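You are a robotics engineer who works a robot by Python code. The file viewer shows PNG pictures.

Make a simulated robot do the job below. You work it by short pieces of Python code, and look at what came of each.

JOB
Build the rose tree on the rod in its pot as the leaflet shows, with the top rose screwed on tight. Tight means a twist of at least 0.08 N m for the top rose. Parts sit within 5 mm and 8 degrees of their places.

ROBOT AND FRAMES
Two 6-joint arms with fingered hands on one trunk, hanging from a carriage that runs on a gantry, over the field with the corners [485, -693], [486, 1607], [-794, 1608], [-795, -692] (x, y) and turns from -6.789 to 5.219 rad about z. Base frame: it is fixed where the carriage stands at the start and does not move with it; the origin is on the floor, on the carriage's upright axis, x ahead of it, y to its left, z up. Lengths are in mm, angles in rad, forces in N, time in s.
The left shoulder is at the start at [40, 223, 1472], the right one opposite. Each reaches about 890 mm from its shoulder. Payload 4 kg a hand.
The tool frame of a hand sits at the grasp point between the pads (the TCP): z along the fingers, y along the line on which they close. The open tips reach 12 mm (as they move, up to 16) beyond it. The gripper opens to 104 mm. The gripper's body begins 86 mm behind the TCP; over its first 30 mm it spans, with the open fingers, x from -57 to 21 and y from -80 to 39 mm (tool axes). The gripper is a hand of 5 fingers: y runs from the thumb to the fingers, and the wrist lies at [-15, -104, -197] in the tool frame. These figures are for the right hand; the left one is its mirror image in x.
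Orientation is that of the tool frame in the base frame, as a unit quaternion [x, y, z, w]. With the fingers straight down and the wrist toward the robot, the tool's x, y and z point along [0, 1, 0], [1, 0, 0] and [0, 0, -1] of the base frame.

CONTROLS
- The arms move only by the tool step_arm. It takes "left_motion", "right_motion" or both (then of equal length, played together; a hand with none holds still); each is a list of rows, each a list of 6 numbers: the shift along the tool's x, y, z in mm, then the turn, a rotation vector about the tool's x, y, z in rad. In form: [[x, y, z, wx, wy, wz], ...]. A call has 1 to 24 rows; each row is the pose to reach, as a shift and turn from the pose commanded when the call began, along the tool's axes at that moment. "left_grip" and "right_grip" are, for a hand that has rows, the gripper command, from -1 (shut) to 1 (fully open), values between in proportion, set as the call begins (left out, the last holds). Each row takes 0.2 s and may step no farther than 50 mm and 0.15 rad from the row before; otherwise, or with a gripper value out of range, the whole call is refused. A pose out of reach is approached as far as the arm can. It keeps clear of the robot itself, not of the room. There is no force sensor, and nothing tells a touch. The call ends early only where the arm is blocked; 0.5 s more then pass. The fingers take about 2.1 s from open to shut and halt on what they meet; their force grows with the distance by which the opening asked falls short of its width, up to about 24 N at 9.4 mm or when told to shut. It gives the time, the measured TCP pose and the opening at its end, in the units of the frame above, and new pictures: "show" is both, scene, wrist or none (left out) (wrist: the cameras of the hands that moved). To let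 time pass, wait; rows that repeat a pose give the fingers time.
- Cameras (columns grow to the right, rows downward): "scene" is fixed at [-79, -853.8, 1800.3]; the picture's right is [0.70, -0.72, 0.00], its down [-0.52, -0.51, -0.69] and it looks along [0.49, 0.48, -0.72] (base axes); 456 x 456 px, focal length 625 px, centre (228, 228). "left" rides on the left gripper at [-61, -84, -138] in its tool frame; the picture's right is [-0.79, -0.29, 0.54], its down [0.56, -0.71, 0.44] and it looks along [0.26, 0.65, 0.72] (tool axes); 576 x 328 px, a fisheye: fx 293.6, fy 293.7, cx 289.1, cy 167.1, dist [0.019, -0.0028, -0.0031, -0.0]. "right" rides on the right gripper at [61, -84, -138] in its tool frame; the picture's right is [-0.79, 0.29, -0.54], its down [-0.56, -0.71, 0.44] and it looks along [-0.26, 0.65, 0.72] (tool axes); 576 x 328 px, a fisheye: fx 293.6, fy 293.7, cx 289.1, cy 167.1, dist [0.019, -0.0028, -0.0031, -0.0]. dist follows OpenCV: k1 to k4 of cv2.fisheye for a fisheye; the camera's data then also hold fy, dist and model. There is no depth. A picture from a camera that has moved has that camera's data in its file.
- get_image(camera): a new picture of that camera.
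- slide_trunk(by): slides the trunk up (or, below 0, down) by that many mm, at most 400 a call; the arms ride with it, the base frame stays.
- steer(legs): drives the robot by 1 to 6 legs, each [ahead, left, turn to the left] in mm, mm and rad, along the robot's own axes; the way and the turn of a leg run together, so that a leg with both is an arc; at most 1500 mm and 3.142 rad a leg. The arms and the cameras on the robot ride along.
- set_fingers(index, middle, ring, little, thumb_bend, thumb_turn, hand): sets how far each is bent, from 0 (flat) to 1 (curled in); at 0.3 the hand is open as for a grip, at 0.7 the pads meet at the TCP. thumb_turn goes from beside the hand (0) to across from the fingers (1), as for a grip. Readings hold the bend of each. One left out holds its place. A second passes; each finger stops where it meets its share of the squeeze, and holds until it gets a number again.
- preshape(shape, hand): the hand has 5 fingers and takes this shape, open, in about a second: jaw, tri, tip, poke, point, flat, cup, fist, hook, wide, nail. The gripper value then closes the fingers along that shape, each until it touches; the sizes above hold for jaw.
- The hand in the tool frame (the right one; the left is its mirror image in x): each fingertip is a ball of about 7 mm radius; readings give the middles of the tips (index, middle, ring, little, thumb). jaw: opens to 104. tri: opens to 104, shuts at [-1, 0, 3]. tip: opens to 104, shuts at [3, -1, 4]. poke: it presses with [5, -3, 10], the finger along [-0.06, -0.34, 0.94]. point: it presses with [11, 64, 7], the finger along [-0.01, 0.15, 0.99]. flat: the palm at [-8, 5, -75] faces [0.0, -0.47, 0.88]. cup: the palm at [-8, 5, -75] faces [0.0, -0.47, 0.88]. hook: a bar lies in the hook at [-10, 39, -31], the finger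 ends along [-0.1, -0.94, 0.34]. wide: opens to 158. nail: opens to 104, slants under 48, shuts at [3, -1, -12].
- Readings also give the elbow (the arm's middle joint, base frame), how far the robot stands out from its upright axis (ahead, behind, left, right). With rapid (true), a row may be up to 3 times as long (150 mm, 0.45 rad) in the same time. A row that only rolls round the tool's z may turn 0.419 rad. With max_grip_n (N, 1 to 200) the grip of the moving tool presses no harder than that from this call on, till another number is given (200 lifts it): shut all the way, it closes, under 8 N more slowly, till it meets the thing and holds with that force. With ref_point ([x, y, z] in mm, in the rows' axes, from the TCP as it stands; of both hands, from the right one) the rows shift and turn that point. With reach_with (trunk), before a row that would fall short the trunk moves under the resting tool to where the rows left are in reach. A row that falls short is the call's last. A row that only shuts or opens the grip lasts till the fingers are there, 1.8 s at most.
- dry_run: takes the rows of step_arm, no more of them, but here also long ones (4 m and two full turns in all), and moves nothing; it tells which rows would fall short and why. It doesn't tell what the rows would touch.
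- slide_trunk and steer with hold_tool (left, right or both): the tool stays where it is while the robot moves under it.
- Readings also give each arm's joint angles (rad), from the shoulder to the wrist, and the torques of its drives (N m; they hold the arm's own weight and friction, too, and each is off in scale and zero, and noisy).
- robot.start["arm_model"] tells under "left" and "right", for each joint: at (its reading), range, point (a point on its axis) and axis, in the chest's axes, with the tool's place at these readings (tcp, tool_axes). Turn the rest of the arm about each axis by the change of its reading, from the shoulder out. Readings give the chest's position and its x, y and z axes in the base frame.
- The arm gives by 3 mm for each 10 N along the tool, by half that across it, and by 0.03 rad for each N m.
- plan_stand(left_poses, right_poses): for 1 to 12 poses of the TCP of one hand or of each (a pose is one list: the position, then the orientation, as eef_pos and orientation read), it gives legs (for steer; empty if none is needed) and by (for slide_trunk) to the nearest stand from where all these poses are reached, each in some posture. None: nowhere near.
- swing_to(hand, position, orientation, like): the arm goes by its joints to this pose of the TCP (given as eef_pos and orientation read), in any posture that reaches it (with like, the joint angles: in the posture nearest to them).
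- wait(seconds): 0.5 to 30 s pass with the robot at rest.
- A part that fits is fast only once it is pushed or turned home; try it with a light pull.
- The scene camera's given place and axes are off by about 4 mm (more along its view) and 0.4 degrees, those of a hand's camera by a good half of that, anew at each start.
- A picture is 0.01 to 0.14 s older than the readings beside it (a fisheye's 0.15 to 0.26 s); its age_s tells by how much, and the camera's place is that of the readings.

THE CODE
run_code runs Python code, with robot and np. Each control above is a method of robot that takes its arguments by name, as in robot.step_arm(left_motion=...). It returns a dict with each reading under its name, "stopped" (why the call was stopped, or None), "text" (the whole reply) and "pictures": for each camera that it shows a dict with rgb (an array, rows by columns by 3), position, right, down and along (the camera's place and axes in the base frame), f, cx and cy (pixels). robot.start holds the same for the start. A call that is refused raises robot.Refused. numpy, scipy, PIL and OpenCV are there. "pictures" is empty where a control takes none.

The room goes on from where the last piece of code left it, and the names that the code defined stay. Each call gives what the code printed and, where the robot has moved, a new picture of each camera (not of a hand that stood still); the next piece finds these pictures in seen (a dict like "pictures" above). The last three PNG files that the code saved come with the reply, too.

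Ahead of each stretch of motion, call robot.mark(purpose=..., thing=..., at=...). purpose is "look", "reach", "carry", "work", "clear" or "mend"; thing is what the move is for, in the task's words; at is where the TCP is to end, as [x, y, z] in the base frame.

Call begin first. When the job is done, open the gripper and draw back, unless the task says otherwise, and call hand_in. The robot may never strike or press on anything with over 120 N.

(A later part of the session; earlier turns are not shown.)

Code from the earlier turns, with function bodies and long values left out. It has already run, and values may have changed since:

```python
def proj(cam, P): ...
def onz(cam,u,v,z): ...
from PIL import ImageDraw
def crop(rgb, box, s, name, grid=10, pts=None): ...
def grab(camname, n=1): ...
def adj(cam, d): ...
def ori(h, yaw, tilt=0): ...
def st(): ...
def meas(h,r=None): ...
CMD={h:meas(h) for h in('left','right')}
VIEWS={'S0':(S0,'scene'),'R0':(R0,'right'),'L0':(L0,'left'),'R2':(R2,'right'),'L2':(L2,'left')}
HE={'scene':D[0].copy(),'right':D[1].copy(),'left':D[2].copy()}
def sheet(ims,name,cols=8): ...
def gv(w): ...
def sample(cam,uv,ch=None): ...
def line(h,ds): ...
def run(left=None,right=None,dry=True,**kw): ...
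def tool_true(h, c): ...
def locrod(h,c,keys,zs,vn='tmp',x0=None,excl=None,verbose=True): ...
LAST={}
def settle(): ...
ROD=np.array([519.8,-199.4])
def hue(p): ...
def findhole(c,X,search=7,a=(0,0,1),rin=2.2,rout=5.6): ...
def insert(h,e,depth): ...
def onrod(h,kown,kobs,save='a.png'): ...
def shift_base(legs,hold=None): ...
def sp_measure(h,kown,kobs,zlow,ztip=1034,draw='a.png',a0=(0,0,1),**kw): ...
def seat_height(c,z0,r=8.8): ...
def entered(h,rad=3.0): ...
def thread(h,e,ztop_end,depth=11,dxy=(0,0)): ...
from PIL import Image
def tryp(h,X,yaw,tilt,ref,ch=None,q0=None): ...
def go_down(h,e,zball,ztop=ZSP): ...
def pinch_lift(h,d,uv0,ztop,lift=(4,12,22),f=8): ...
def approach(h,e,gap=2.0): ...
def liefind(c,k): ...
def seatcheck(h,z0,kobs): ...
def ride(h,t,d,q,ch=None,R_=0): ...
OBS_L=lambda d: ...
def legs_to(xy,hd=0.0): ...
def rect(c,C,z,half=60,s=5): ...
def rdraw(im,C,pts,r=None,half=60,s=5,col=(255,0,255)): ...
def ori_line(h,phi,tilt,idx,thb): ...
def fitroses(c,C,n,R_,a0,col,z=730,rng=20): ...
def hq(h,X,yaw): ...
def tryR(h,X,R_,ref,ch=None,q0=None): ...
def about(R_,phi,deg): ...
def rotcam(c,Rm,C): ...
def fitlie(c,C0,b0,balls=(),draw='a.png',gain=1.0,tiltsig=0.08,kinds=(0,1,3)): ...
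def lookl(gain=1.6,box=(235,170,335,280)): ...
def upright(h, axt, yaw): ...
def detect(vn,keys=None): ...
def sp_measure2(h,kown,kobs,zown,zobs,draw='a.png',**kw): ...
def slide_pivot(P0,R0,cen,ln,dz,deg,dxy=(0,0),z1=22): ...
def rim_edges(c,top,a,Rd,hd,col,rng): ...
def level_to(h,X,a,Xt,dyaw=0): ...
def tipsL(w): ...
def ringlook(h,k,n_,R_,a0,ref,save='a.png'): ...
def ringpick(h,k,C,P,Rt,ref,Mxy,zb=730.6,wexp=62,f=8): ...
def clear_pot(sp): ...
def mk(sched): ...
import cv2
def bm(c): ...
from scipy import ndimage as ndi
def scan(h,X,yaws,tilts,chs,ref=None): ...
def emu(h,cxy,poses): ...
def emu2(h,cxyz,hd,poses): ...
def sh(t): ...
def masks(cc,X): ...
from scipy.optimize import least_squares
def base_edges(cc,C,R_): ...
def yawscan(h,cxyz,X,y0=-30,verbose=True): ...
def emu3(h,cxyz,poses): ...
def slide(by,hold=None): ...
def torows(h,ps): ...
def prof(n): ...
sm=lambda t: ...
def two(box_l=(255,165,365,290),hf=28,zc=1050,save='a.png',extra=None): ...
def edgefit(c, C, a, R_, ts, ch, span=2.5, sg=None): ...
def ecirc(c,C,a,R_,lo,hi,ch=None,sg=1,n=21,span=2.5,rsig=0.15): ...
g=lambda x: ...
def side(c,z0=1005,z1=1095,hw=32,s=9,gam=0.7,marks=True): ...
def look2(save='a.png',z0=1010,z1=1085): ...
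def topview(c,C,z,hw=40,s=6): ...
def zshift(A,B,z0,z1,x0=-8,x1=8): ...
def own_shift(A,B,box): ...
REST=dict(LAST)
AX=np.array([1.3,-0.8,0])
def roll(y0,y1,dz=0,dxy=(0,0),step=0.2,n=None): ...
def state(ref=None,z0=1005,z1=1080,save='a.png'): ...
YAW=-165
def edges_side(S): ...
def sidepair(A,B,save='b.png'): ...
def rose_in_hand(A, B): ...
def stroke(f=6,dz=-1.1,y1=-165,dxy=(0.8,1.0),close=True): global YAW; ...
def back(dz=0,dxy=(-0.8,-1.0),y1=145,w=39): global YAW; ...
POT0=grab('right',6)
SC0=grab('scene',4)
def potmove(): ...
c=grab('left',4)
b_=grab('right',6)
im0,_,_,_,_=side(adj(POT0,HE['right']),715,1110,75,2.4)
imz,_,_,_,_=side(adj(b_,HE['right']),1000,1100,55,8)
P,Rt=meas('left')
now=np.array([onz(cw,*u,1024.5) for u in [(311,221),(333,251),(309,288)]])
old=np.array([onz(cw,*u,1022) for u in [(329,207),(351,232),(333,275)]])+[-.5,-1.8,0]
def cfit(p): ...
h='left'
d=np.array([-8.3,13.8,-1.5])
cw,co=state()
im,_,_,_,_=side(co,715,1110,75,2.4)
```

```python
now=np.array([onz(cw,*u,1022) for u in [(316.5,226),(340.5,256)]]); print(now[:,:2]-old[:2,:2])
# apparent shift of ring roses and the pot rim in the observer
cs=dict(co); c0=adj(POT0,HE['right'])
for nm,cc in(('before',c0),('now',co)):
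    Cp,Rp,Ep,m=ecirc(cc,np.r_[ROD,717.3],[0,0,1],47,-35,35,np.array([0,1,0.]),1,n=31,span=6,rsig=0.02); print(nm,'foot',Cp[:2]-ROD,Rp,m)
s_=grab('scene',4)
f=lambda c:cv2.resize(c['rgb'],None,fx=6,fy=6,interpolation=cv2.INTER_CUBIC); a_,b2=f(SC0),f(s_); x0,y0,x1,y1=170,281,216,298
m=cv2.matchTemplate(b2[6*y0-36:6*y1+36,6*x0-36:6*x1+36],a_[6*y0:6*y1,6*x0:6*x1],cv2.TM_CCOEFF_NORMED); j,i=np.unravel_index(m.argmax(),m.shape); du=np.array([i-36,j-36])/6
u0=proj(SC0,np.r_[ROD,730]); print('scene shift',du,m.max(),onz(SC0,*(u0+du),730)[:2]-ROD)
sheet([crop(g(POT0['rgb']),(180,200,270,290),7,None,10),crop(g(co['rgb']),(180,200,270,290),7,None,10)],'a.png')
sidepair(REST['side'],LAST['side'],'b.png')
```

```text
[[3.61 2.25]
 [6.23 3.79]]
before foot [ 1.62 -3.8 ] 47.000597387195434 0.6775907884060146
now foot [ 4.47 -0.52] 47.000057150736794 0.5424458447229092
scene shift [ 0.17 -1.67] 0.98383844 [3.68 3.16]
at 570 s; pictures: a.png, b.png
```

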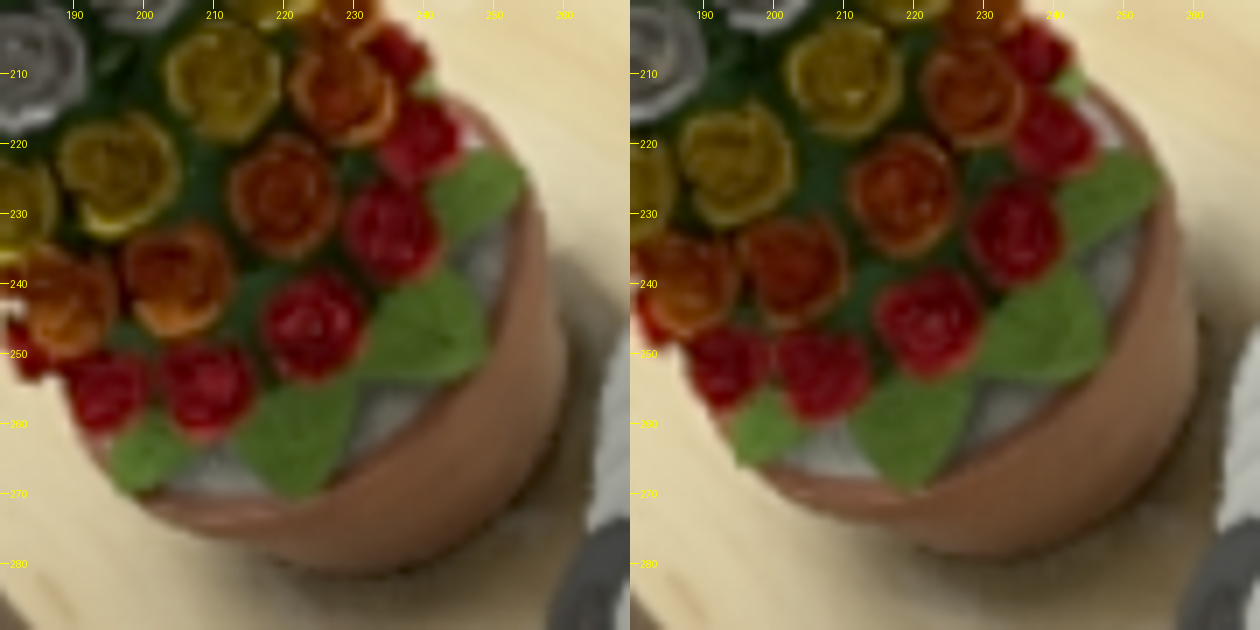

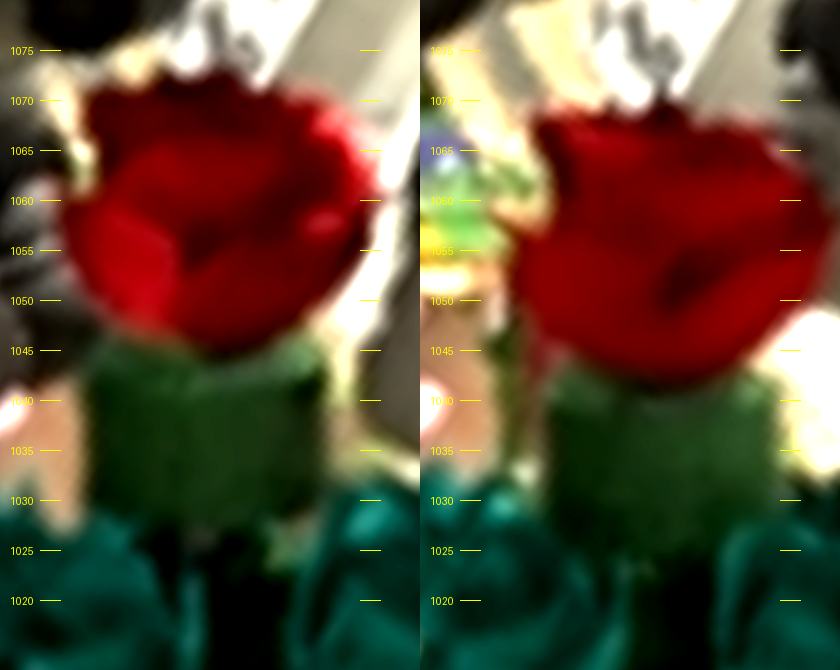

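```python
ROD0=ROD.copy(); ROD=ROD0+np.array([3.5,3.1])
cur=CMD['left'][0]+CMD['left'][1]@AX; tgt=np.r_[ROD+[-1.5,-1.0],1053.5]; d=tgt-cur; print(cur,tgt,d)
n=17; s_=prof(n); y0=YAW; y1=40
ps=[(cur+d*sm(t/0.22)-ori('left',y0+(y1-y0)*(t-0.08*sm(t/0.1)*(1-t)),0)@AX,ori('left',y0+(y1-y0)*(t-0.08*sm(t/0.1)*(1-t)),0)) for t in s_]
tp=np.array([[-7.8,30.8,4.6],[10,31,4],[0.4,-33.3,2.9]])
print([round(min(np.linalg.norm((p+R_@t)[:2]-ROD) for t in tp)-7-15.5) for p,R_ in ps], np.abs(np.diff(np.array(torows('left',ps))[:,5])).max())
robot.mark(purpose='reach',thing='top rose',at=ps[-1][0].round(1).tolist())
r=run(left=ps,rapid=True); settle(); YAW=y1
cw,co=state(); cl=locrod('left',VIEWS['x'][0] if False else grab('left',5),['pin%d'%i for i in range(1,9)],(),'own')
print(potmove())
```

```text
[ 509.43 -187.21 1053.45] [ 521.8 -197.3 1053.5] [ 12.37 -10.09   0.05]
[4, 4, 7, 8, 8, 9, 9, 9, 10, 10, 9, 9, 9, 9, 9, 9, 9] 0.255059997618182
left pos [ 523.3 -196.5 1055.2] meas-cmd [0.05 1.28 1.7 ] rot mrad [ 2.78 -3.5   3.52] w 47.9 tips [-7.8, 30.8, 4.6] [0.8, -31.6, 3.7]
t 574.1 stopped None chest [58.6, -504.8, 1619.5]
tcp [   1.01   -0.69 1055.08] [   0.1   -0.3 1055.1] z axis [    3.     6. -1000.]
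teal (np.float64(-2.1), np.float64(0.6), 0.753) w 47.9 tq [10.06, -1.57, 1.03, 6.39, -1.56, 0.61, 0.17]
loc left [ 0.26 -0.12  0.21  0.04 -0.09 -0.58] {'pin1': 0.27, 'pin2': 0.1, 'pin3': 0.43, 'pin4': 0.33, 'pin5': 0.1, 'pin6': 0.19, 'pin7': 0.23, 'pin8': 0.25} rod [] 0
{'leaf': (-1.75, -1.75, 0.89), 'red': (-1.75, -1.25, 0.76), 'mid': (-1.25, -1.25, 0.76), 'teal': (0.0, -1.75, 0.65), 'bg': (0.0, 0.0, 1.0)}
at 575 s; pictures: scene, left, a.png
```

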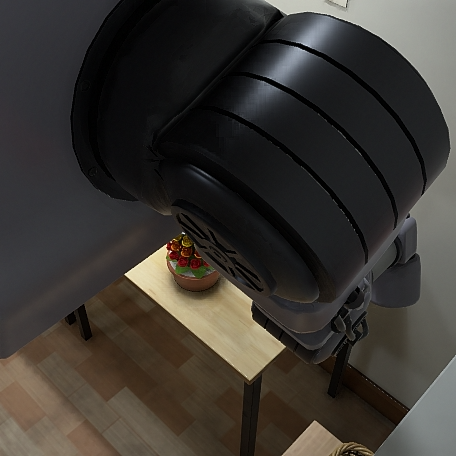

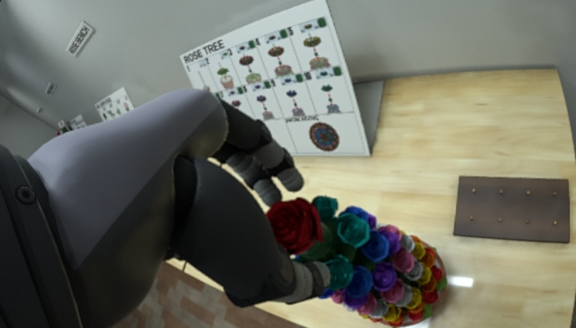

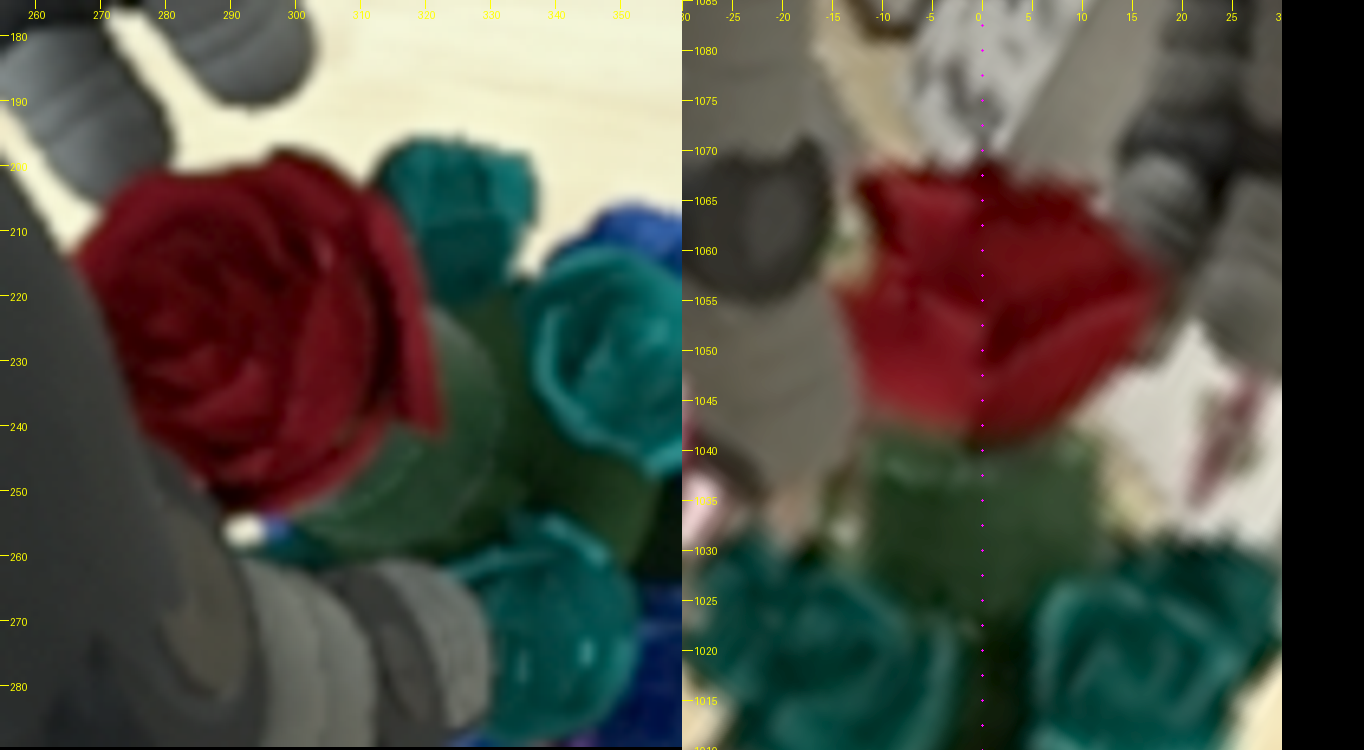

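```python
P,Rt=tool_true('left',cl); cs=dict(cl); cs['rgb']=ndi.gaussian_filter(cl['rgb'].astype('f4'),(0.5,0.5,0))
for zb in (1023.6,1025.5):
    Cb,Rb,Eb,m=ecirc(cs,np.r_[ROD,zb],[0,0,1],11.75,-30,70,np.array([0,1,0.]),-1,span=2.5,rsig=0.02); print(zb,'bottom',Cb[:2]-ROD,Rt.T@(Cb-P),m)
def tree_ref():
    b_=grab('right',6); return side(adj(b_,HE['right']),715,1075,75,5,marks=False)[1:4]
def tree_move(A):
    B=tree_ref(); out={}
    for nm,(z0,z1,x0,x1) in dict(leafF=(722,745,-45,45),redF=(745,780,-42,42),yelF=(825,855,-35,35),potL=(716,740,-72,-55),potR=(716,740,55,72),blue=(965,1000,-35,35),teal=(1003,1024,-30,30),base=(1026,1040,-16,16)).items():
        ra,xs,zs=A; iz=np.nonzero((zs>z0)&(zs<z1))[0]; ix=np.nonzero((xs>x0)&(xs<x1))[0]; M=60
        j0,j1,i0,i1=iz[0],iz[-1],ix[0],ix[-1]; ja,ia=max(j0-25,0),max(i0-M,0)
        m=cv2.matchTemplate(B[0][ja:j1+25,ia:i1+M],ra[j0:j1,i0:i1],cv2.TM_CCOEFF_NORMED); j,i=np.unravel_index(m.argmax(),m.shape)
        out[nm]=(round(float(i+ia-i0)/5,1),round(-float(j+ja-j0)/5,1))
    return out
T0=tree_ref(); print('tq open',st()['left_joint torques'])
robot.mark(purpose='work',thing='top rose',at=CMD['left'][0].round(1).tolist())
r=run(left=line('left',[[0,0,0]]),left_grip=-1,max_grip_n=8); A=grab('left',3); print('tq closed',st()['left_joint torques'],st()['left_fingertips'],tree_move(T0))
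r=run(left=roll(YAW,YAW-15,dz=-0.8,n=4)); YAW-=15; B=grab('left',3)
print('tq',st()['left_joint torques'],tree_move(T0),own_shift(A,B,(275,205,312,242)),rose_in_hand(A,B))
sheet([crop(g(x['rgb']),(255,175,360,290),5,None,10) for x in(A,B)],'c.png')
```

```text
1023.6 bottom [-0.92  0.82] [ 2.55 -0.86 31.25] 0.13744275116577498
1025.5 bottom [-1.25 -0.2 ] [ 2.   -1.77 29.34] 0.1146102295204452
tq open [10.06, -1.57, 1.03, 6.39, -1.56, 0.61, 0.17]
left pos [ 523.1 -196.7 1054.8] meas-cmd [-0.15  1.08  1.3 ] rot mrad [ 5.44 -2.54  0.86] w 25.5 tips [-7.7, 17.7, 4.0] [0.2, -24.0, 2.6]
t 576.1 stopped None chest [58.6, -504.9, 1619.5]
tq closed [10.17, -1.82, 1.08, 6.79, -1.86, 0.66, 0.24] [[-7.7, 17.7, 4.0], [9.8, 18.0, 3.3], [25.5, -7.3, -55.5], [42.2, -9.1, -62.9], [0.2, -24.0, 2.6]] {'leafF': (-0.6, -0.6), 'redF': (-0.4, -1.0), 'yelF': (-0.4, -0.6), 'potL': (-0.6, -0.4), 'potR': (-0.6, -1.0), 'blue': (-0.4, -0.4), 'teal': (-0.4, -0.4), 'base': (-0.2, -0.4)}
left pos [ 522.5 -196.7 1053.9] meas-cmd [-0.57  1.44  1.2 ] rot mrad [11.66 -0.31  7.3 ] w 23.9 tips [-6.8, 16.1, 3.8] [-1.4, -21.7, 3.4]
t 578.1 stopped None chest [58.5, -505.0, 1619.4]
tq [12.99, 0.18, 0.98, 8.74, -2.22, 1.02, 0.15] {'leafF': (-0.4, 0.2), 'redF': (-0.2, -0.2), 'yelF': (-0.2, -0.2), 'potL': (0.2, -1.2), 'potR': (-0.2, -0.6), 'blue': (0.0, -0.0), 'teal': (0.0, -0.0), 'base': (0.0, -0.2)} (np.float64(-1.8), np.float64(-3.8), 0.781) (np.float64(0.801909555422755), np.int64(0))
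at 578 s; pictures: scene, left, c.png
```

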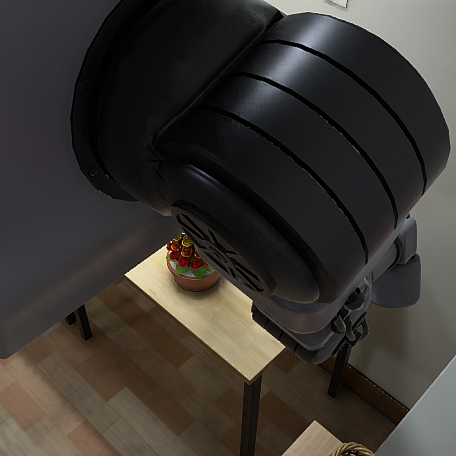

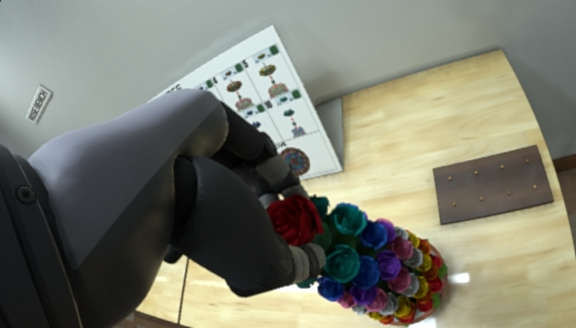

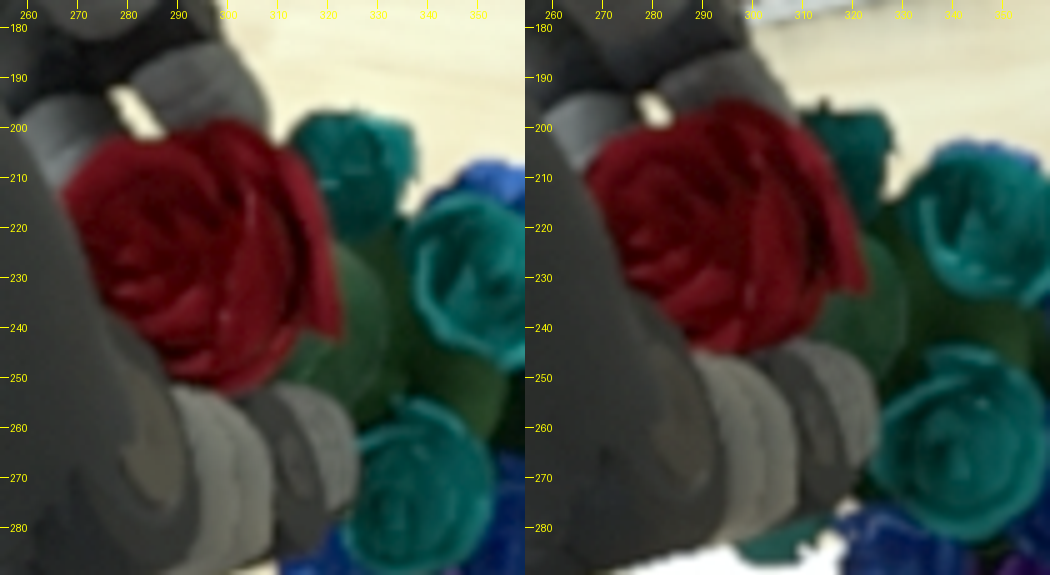

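```python
def top_im(c,z=1052,hw=36,s=9):
    cc=locrod('left',c,['pin%d'%i for i in range(1,9)],(),'own',verbose=False); im=rect(cc,np.r_[ROD,z],z,hw,s)
    im=Image.fromarray(np.clip(np.array(im).astype(float)*1.8,0,255).astype(np.uint8)); d=ImageDraw.Draw(im); m=hw*s
    for a_ in range(0,360,10):
        u=np.array([-np.sin(np.radians(a_)),-np.cos(np.radians(a_))]); d.line([*(m+u*21*s),*(m+u*(23 if a_%30 else 25)*s)],fill=(255,255,0))
        if a_%30==0: d.text(tuple(m+u*27*s-[8,5]),str(a_),fill=(255,255,0))
    d.ellipse([m-2,m-2,m+2,m+2],fill=(255,255,0)); return im
sheet([top_im(A),top_im(B)],'a.png')
b_=grab('right',8); S1=side(adj(b_,HE['right']),1010,1085,30,10)[1:4]; sidepair(LAST['side'],S1,'b.png')
```

```text
at 578 s; pictures: a.png, b.png
```

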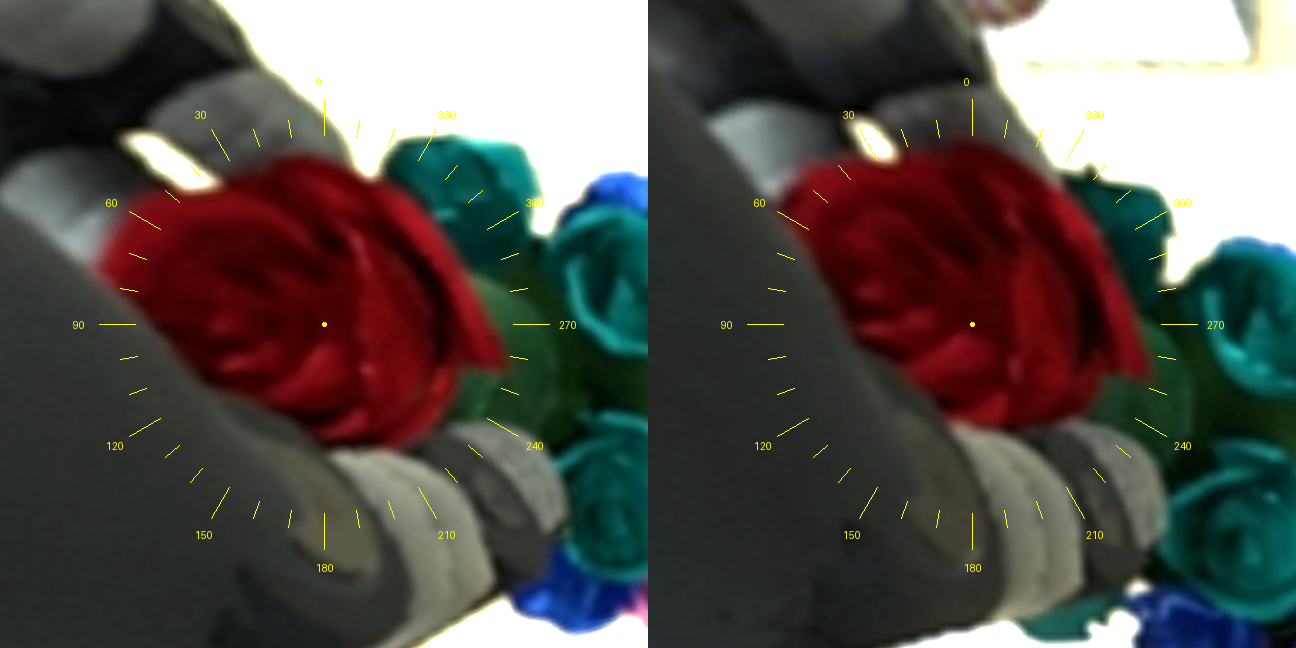

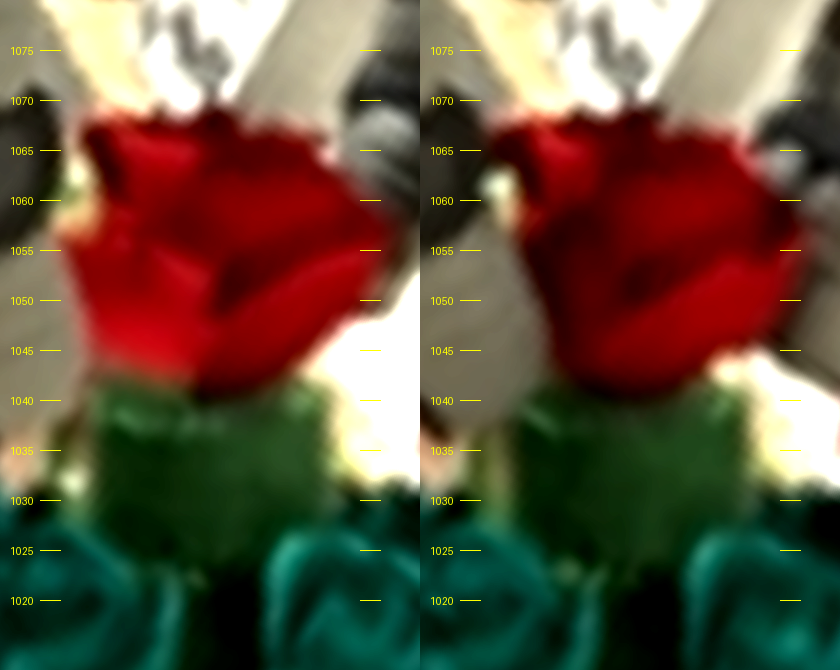

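```python
r=run(left=line('left',[[0,0,0]]),left_grip=-1,max_grip_n=14); A2=grab('left',3); print('tq closed',st()['left_joint torques'],st()['left_fingertips'],tree_move(T0))
r=run(left=roll(YAW,YAW-14,dz=-1.5,n=4)); YAW-=14; B2_=grab('left',3)
print('tq',st()['left_joint torques'],st()['left_fingertips'],tree_move(T0),own_shift(A2,B2_,(275,205,312,242)))
sheet([top_im(A2),top_im(B2_)],'a.png')
b_=grab('right',8); S2=side(adj(b_,HE['right']),1010,1085,30,10)[1:4]; sidepair(S1,S2,'b.png')
sheet([crop(g(x['rgb']),(255,175,360,290),5,None,10) for x in(A2,B2_)],'c.png')
```

```text
left pos [ 522.9 -196.8 1054. ] meas-cmd [-0.17  1.34  1.3 ] rot mrad [12.28 -3.08  0.08] w 21.2 tips [-7.4, 15.2, 3.1] [1.7, -21.5, 3.3]
t 579.4 stopped None chest [58.5, -504.8, 1619.5]
tq closed [13.45, -1.59, 0.88, 8.76, -1.98, 1.12, 0.28] [[-7.4, 15.2, 3.1], [9.5, 17.4, 4.1], [27.1, -3.7, -65.4], [42.9, -7.2, -71.0], [1.7, -21.5, 3.3]] {'leafF': (-3.6, 2.6), 'redF': (-4.8, 2.6), 'yelF': (-4.0, 1.6), 'potL': (-0.4, 3.4), 'potR': (-1.4, 1.2), 'blue': (-0.4, 0.6), 'teal': (-0.8, 0.6), 'base': (-0.4, 0.2)}
left pos [ 522.9 -196.8 1053.7] meas-cmd [0.07 1.62 2.5 ] rot mrad [ 5.9  -2.27  2.14] w 20.8 tips [-7.4, 15.2, 3.1] [1.7, -21.5, 3.3]
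t 581.2 stopped None chest [58.5, -504.9, 1619.5]
tq [12.17, 0.5, 1.07, 8.19, -1.76, 1.08, 0.23] [[-7.4, 15.2, 3.1], [9.3, 15.4, 4.5], [27.1, -3.7, -65.4], [42.9, -7.2, -71.0], [1.7, -21.5, 3.3]] {'leafF': (-12.0, -5.0), 'redF': (10.8, -1.2), 'yelF': (-12.0, 5.0), 'potL': (-0.8, -0.2), 'potR': (-0.4, 1.0), 'blue': (2.6, -1.4), 'teal': (1.4, 2.2), 'base': (-0.4, 1.2)} (np.float64(0.6), np.float64(-0.6), 0.891)
at 581 s; pictures: scene, left, a.png, b.png, c.png
```

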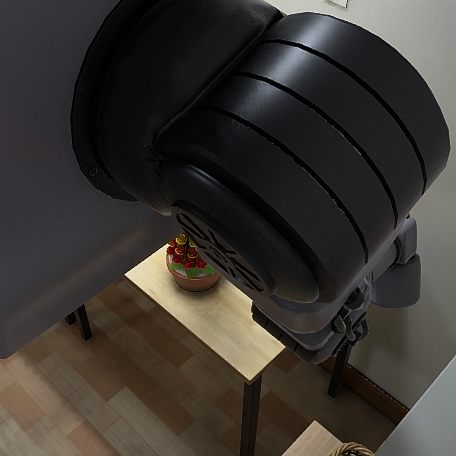

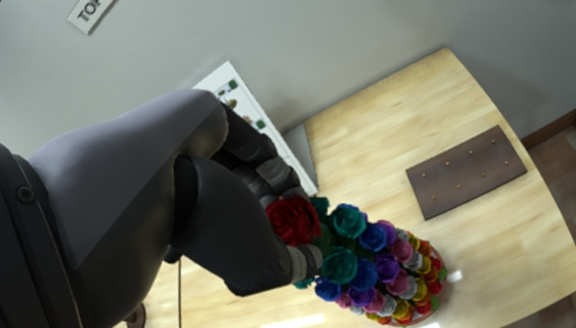

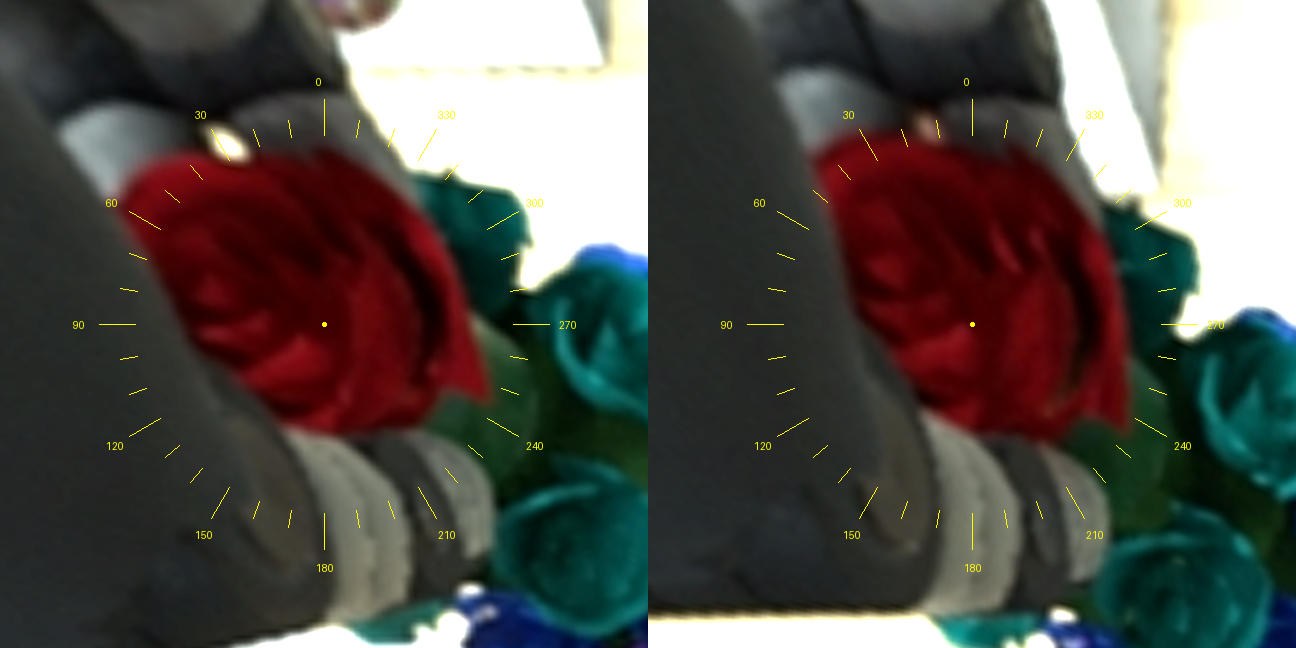

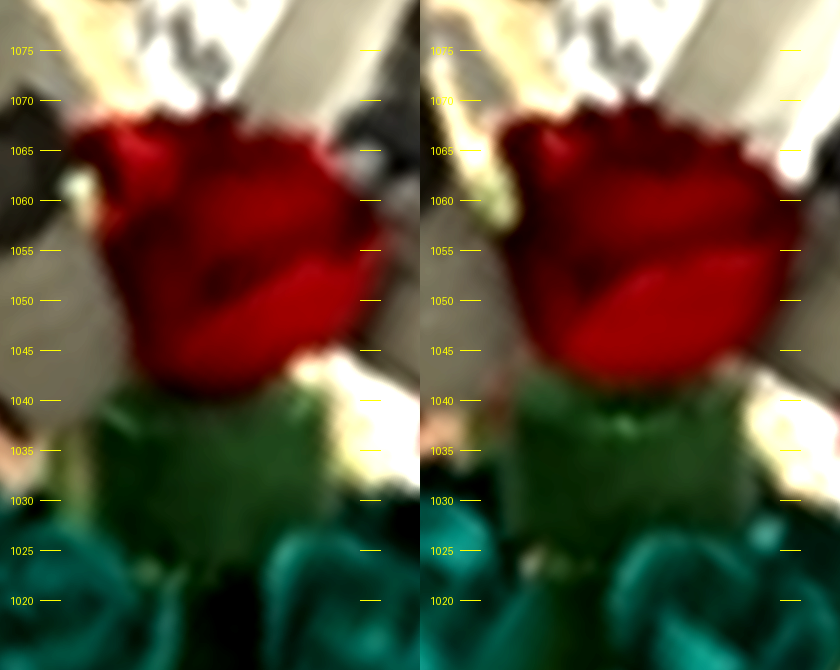

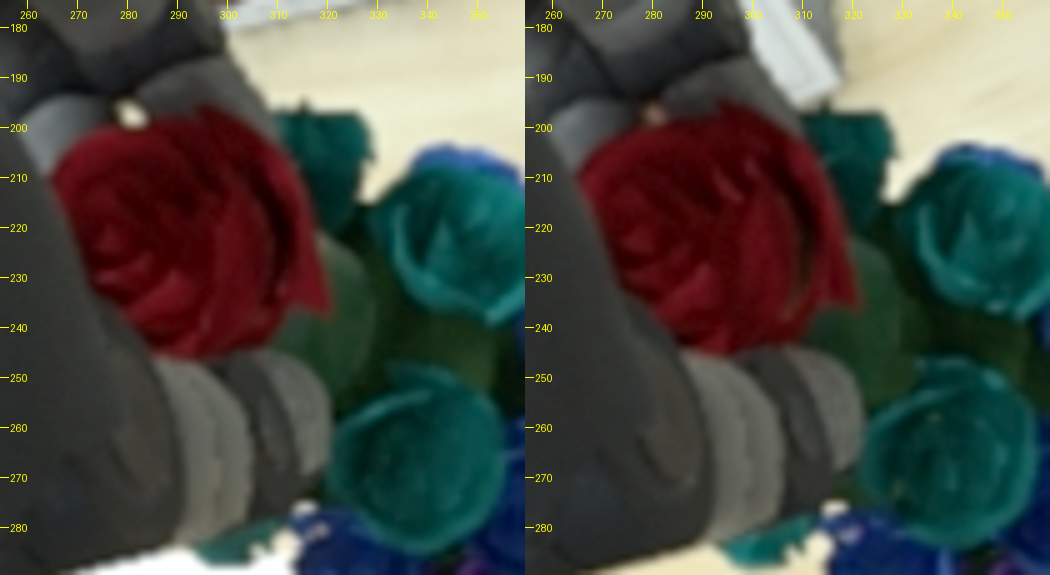

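```python
def unroll(c,C,s=3):
    # tree surface unrolled: azimuth (deg) across, height down
    v=c['position'][:2]-C; ph=np.degrees(np.arctan2(v[1],v[0])); az=np.radians(ph+np.arange(-70,70,1/s)); zs=np.arange(1035,770,-1/2.)
    rr=np.interp(zs,[770,785,815,1025],[58,56,52,25])
    G=np.stack([C[0]+rr[:,None]*np.cos(az),C[1]+rr[:,None]*np.sin(az),zs[:,None]+0*az],-1)
    return sample(c,proj(c,G.reshape(-1,3)).reshape(len(zs),len(az),2)),zs
def pot_turn(draw=None,C=None):
    c=adj(grab('right',6),HE['right']); a,zs=unroll(adj(POT0,HE['right']),ROD0); b,_=unroll(c,ROD if C is None else C); out={}
    for nm,(z0,z1) in dict(leaf=(772,792),low=(795,900),mid=(900,1000),all=(772,1000)).items():
        iz=np.nonzero((zs>z0)&(zs<z1))[0]; m=cv2.matchTemplate(b[max(iz[0]-6,0):iz[-1]+6],a[iz[0]:iz[-1],105:315],cv2.TM_CCOEFF_NORMED); j,i=np.unravel_index(m.argmax(),m.shape); out[nm]=(round(float(i-105)/3,1),round(float(m.max()),2))
    if draw: sheet([Image.fromarray(g(np.clip(x,0,255))) for x in(a,b)],draw)
    return out
print(pot_turn('a.png'))
```

```text
{'leaf': (-22.3, 0.76), 'low': (-23.0, 0.68), 'mid': (6.3, 0.38), 'all': (-22.3, 0.54)}
at 581 s; pictures: a.png
```

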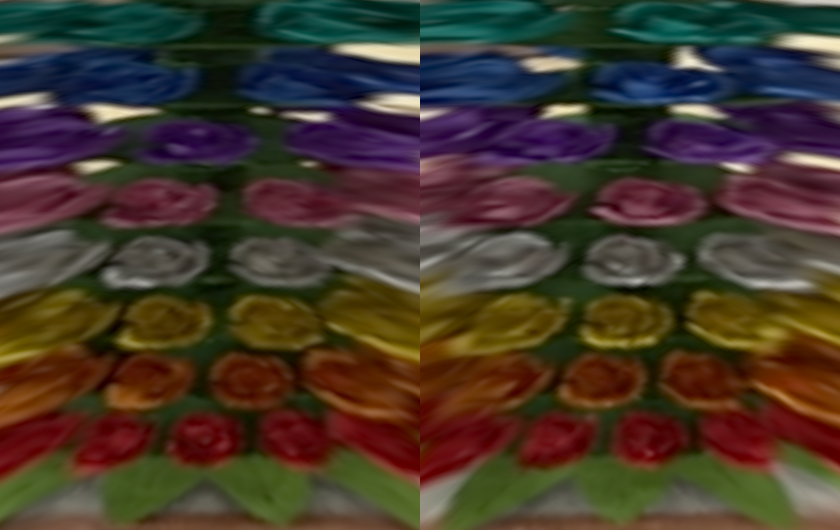

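```python
T1=tree_ref(); tq0=st()['left_joint torques']
robot.mark(purpose='mend',thing='pot',at=(CMD['left'][0]+[-3.5,-3.1,0]).round(1).tolist())
r=run(left=line('left',[[0,0,1.5],[0,0,4],[0,0,5.5]])); B3=grab('left',3)
print(tq0,st()['left_joint torques'],tree_move(T1),own_shift(B2_,B3,(275,205,312,242)),pot_turn())
T2=tree_ref(); sheet([Image.fromarray(g(t[0][-520:])) for t in(T1,T2)],'a.png')
```

```text
left pos [ 522.2 -196.2 1056.6] meas-cmd [-0.63  2.22 -0.1 ] rot mrad [4.09 1.81 3.41] w 19.9 tips [-7.2, 16.0, 3.6] [0.3, -21.7, 2.4]
t 582.2 stopped None chest [58.2, -505.0, 1619.4]
[12.17, 0.5, 1.07, 8.19, -1.76, 1.08, 0.23] [17.34, 0.74, 0.95, 12.02, -2.32, 1.84, 0.33] {'leafF': (-3.4, 1.2), 'redF': (-2.8, 1.2), 'yelF': (-2.6, 1.6), 'potL': (-3.0, -0.0), 'potR': (-3.2, -0.2), 'blue': (-2.4, 1.4), 'teal': (-2.2, 1.6), 'base': (-2.0, 1.0)} (np.float64(0.6), np.float64(0.2), 0.93) {'leaf': (-25.3, 0.71), 'low': (9.0, 0.6), 'mid': (2.0, 0.38), 'all': (-25.3, 0.51)}
at 583 s; pictures: scene, a.png
```

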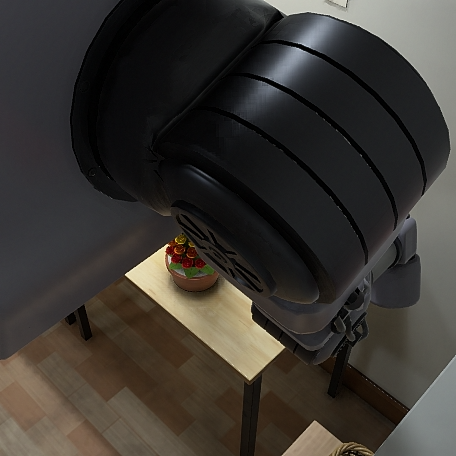

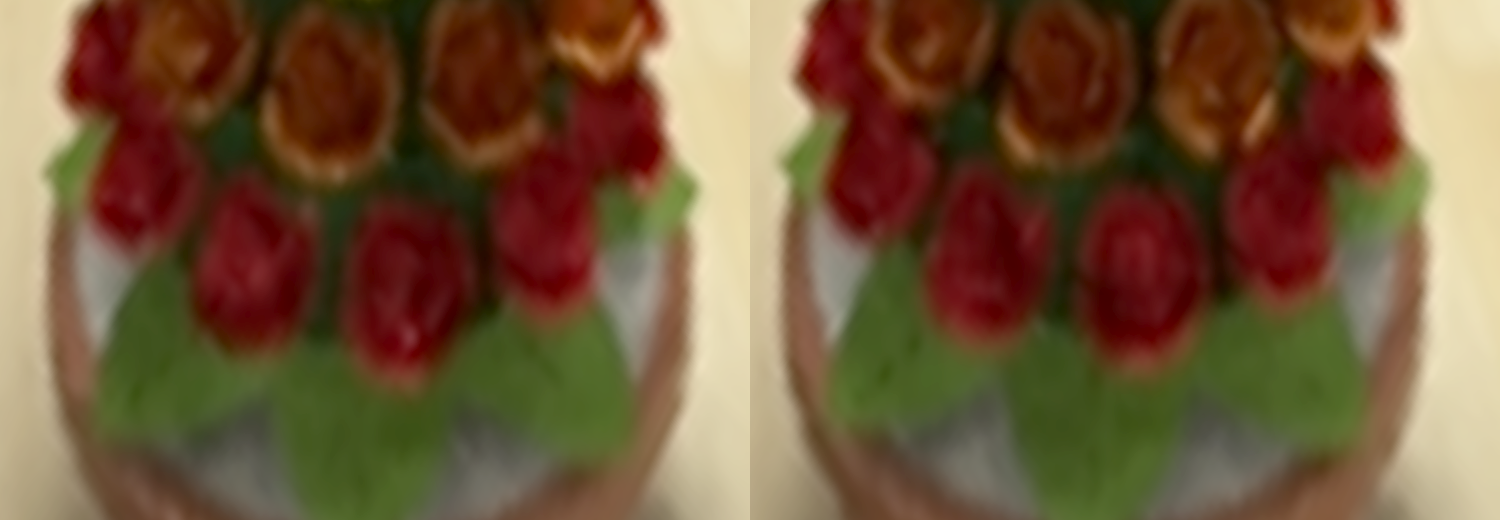

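```python
P0=CMD['left'][0]+CMD['left'][1]@AX; y0=YAW; y1=YAW+28
s_=prof(7); ps=[(P0+np.r_[np.array([-2.5,-3.1])*t,2.0*sm(t/0.25)]-ori('left',y0+(y1-y0)*t,0)@AX,ori('left',y0+(y1-y0)*t,0)) for t in s_]
Pe,Re=ps[-1]; ps+=[(Pe-[0,0,z],Re) for z in(2.0,4.5,6.5,7.5)]
r=run(left=ps); YAW=y1; ROD=ROD0.copy()
print(st()['left_joint torques'],pot_turn())
r=run(left=line('left',[[0,0,0]]),left_grip=gv(38)); settle()
print(st()['left_joint torques'],pot_turn('b.png'),potmove())
cw,co=state()
```

```text
left pos [ 521.5 -199.7 1055.4] meas-cmd [0.76 1.21 4.2 ] rot mrad [ 4.55 -4.39  1.28] w 19.9 tips [-7.4, 15.0, 4.3] [0.3, -21.7, 2.4]
t 585.3 stopped None chest [58.2, -505.0, 1619.5]
[16.52, -0.92, 1.04, 10.62, -3.43, 1.42, 0.43] {'leaf': (4.3, 0.76), 'low': (4.3, 0.8), 'mid': (1.0, 0.65), 'all': (3.3, 0.73)}
left pos [ 520.6 -199.1 1054. ] meas-cmd [-0.14  1.81  2.8 ] rot mrad [ 7.22 -3.44  1.28] w 35.8 tips [-8.3, 26.6, 3.9] [-0.2, -27.5, 4.4]
t 587.8 stopped None chest [58.7, -504.8, 1619.5]
[10.11, -1.65, 1.03, 6.5, -1.58, 0.59, 0.26] {'leaf': (4.7, 0.58), 'low': (5.0, 0.76), 'mid': (0.0, 0.71), 'all': (3.3, 0.72)} {'leaf': (3.75, 0.5, 0.91), 'red': (3.75, 0.0, 0.78), 'mid': (3.25, 0.5, 0.77), 'teal': (0.5, 0.5, 0.59), 'bg': (0.0, 0.0, 1.0)}
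tcp [   1.95   -1.03 1052.52] [   0.8    0.3 1053.9] z axis [    5.     7. -1000.]
teal (np.float64(0.2), np.float64(-2.0), 0.361) w 38.6 tq [10.11, -1.65, 1.03, 6.5, -1.58, 0.59, 0.26]
at 588 s; pictures: scene, left, b.png, a.png
```

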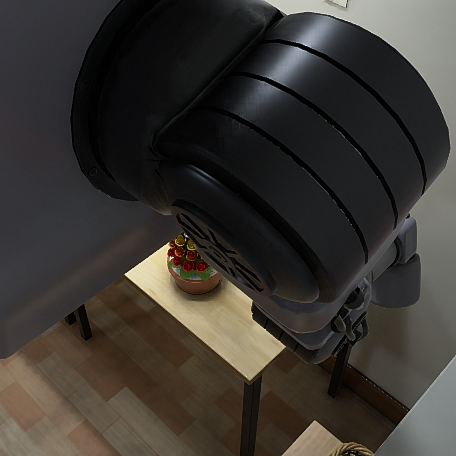

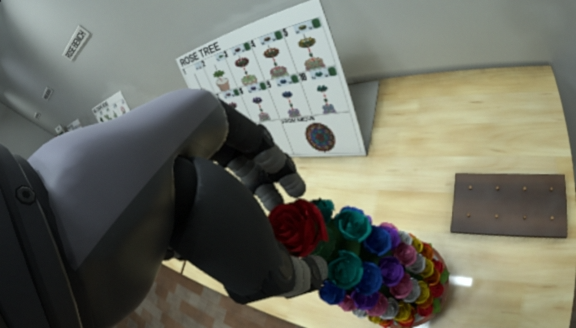

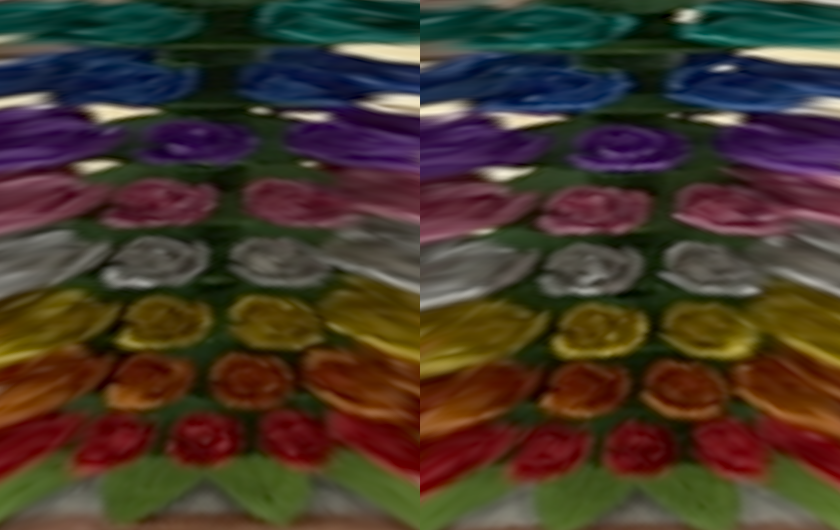

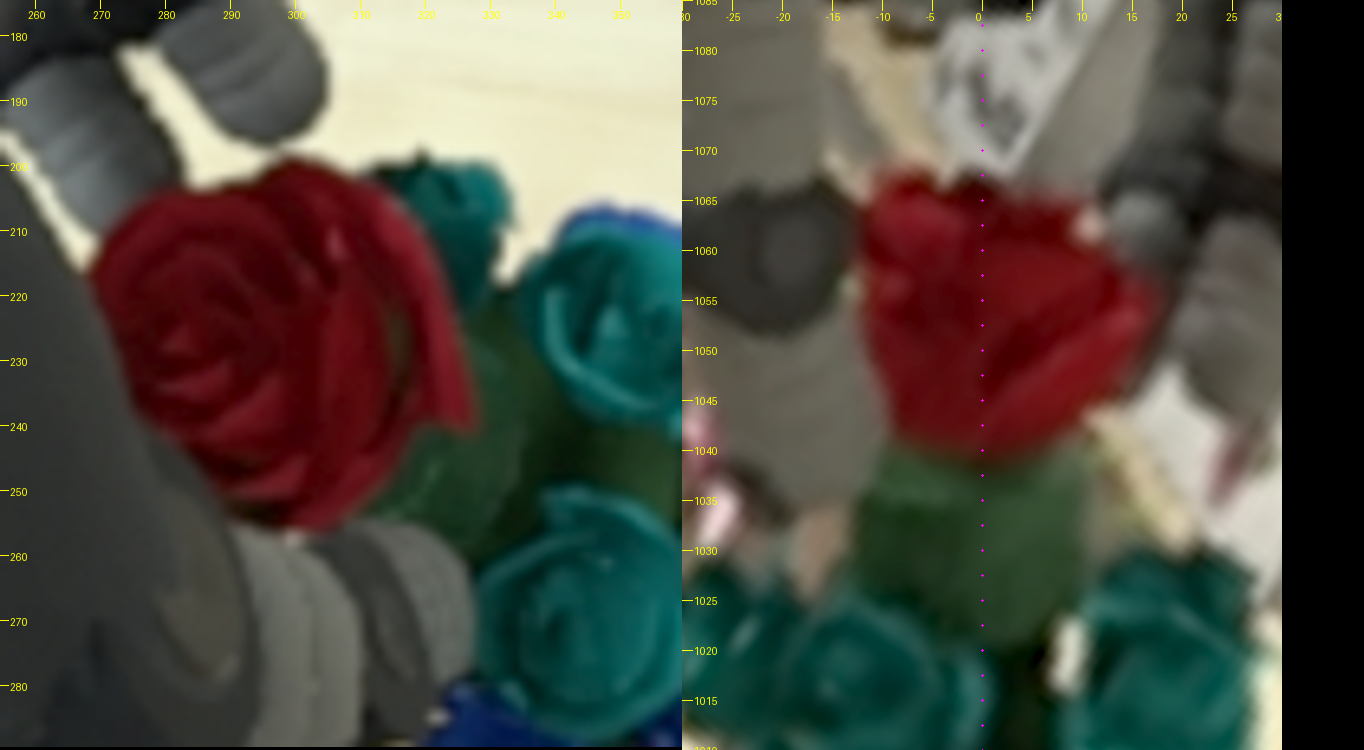

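```python
def potpos():
    s_=grab('scene',5); f=lambda c:cv2.resize(c['rgb'],None,fx=6,fy=6,interpolation=cv2.INTER_CUBIC); a_,b2=f(SC0),f(s_); x0,y0,x1,y1=170,281,216,298
    m=cv2.matchTemplate(b2[6*y0-48:6*y1+48,6*x0-48:6*x1+48],a_[6*y0:6*y1,6*x0:6*x1],cv2.TM_CCOEFF_NORMED); j,i=np.unravel_index(m.argmax(),m.shape); du=np.array([i-48,j-48])/6
    u0=proj(SC0,np.r_[ROD0,730]); return onz(SC0,*(u0+du),730)[:2]-ROD0,round(float(m.max()),3)
print(potpos())
cl=locrod('left',grab('left',5),['pin%d'%i for i in range(1,9)],(),'own'); P,Rt=tool_true('left',cl); cs=dict(cl); cs['rgb']=ndi.gaussian_filter(cl['rgb'].astype('f4'),(0.5,0.5,0))
Cb,Rb,Eb,m=ecirc(cs,np.r_[ROD+[0,-3],1024.5],[0,0,1],11.75,-30,50,np.array([0,1,0.]),-1,span=3,rsig=0.02); print('bottom',Cb[:2]-ROD,Rt.T@(Cb-P),m)
im,_,_,_,_=side(co,715,1110,75,2.4); sheet([im0,im,crop(np.clip(cl['rgb']*2.,0,255).astype(np.uint8),(280,195,360,285),8,None,10,proj(cl,Eb)-.5)],'a.png')
```

```text
(array([-1.3 , -4.06]), 0.978)
loc left [ 0.23 -0.04  0.09 -0.21  0.07 -0.49] {'pin1': 0.09, 'pin2': 0.31, 'pin3': 0.36, 'pin4': 0.33, 'pin5': 0.07, 'pin6': 0.3, 'pin7': 0.17, 'pin8': 0.15} rod [] 0
bottom [-1.8  -3.97] [ 0.2  -4.97 27.79] 0.14518913365855912
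at 588 s; pictures: a.png
```

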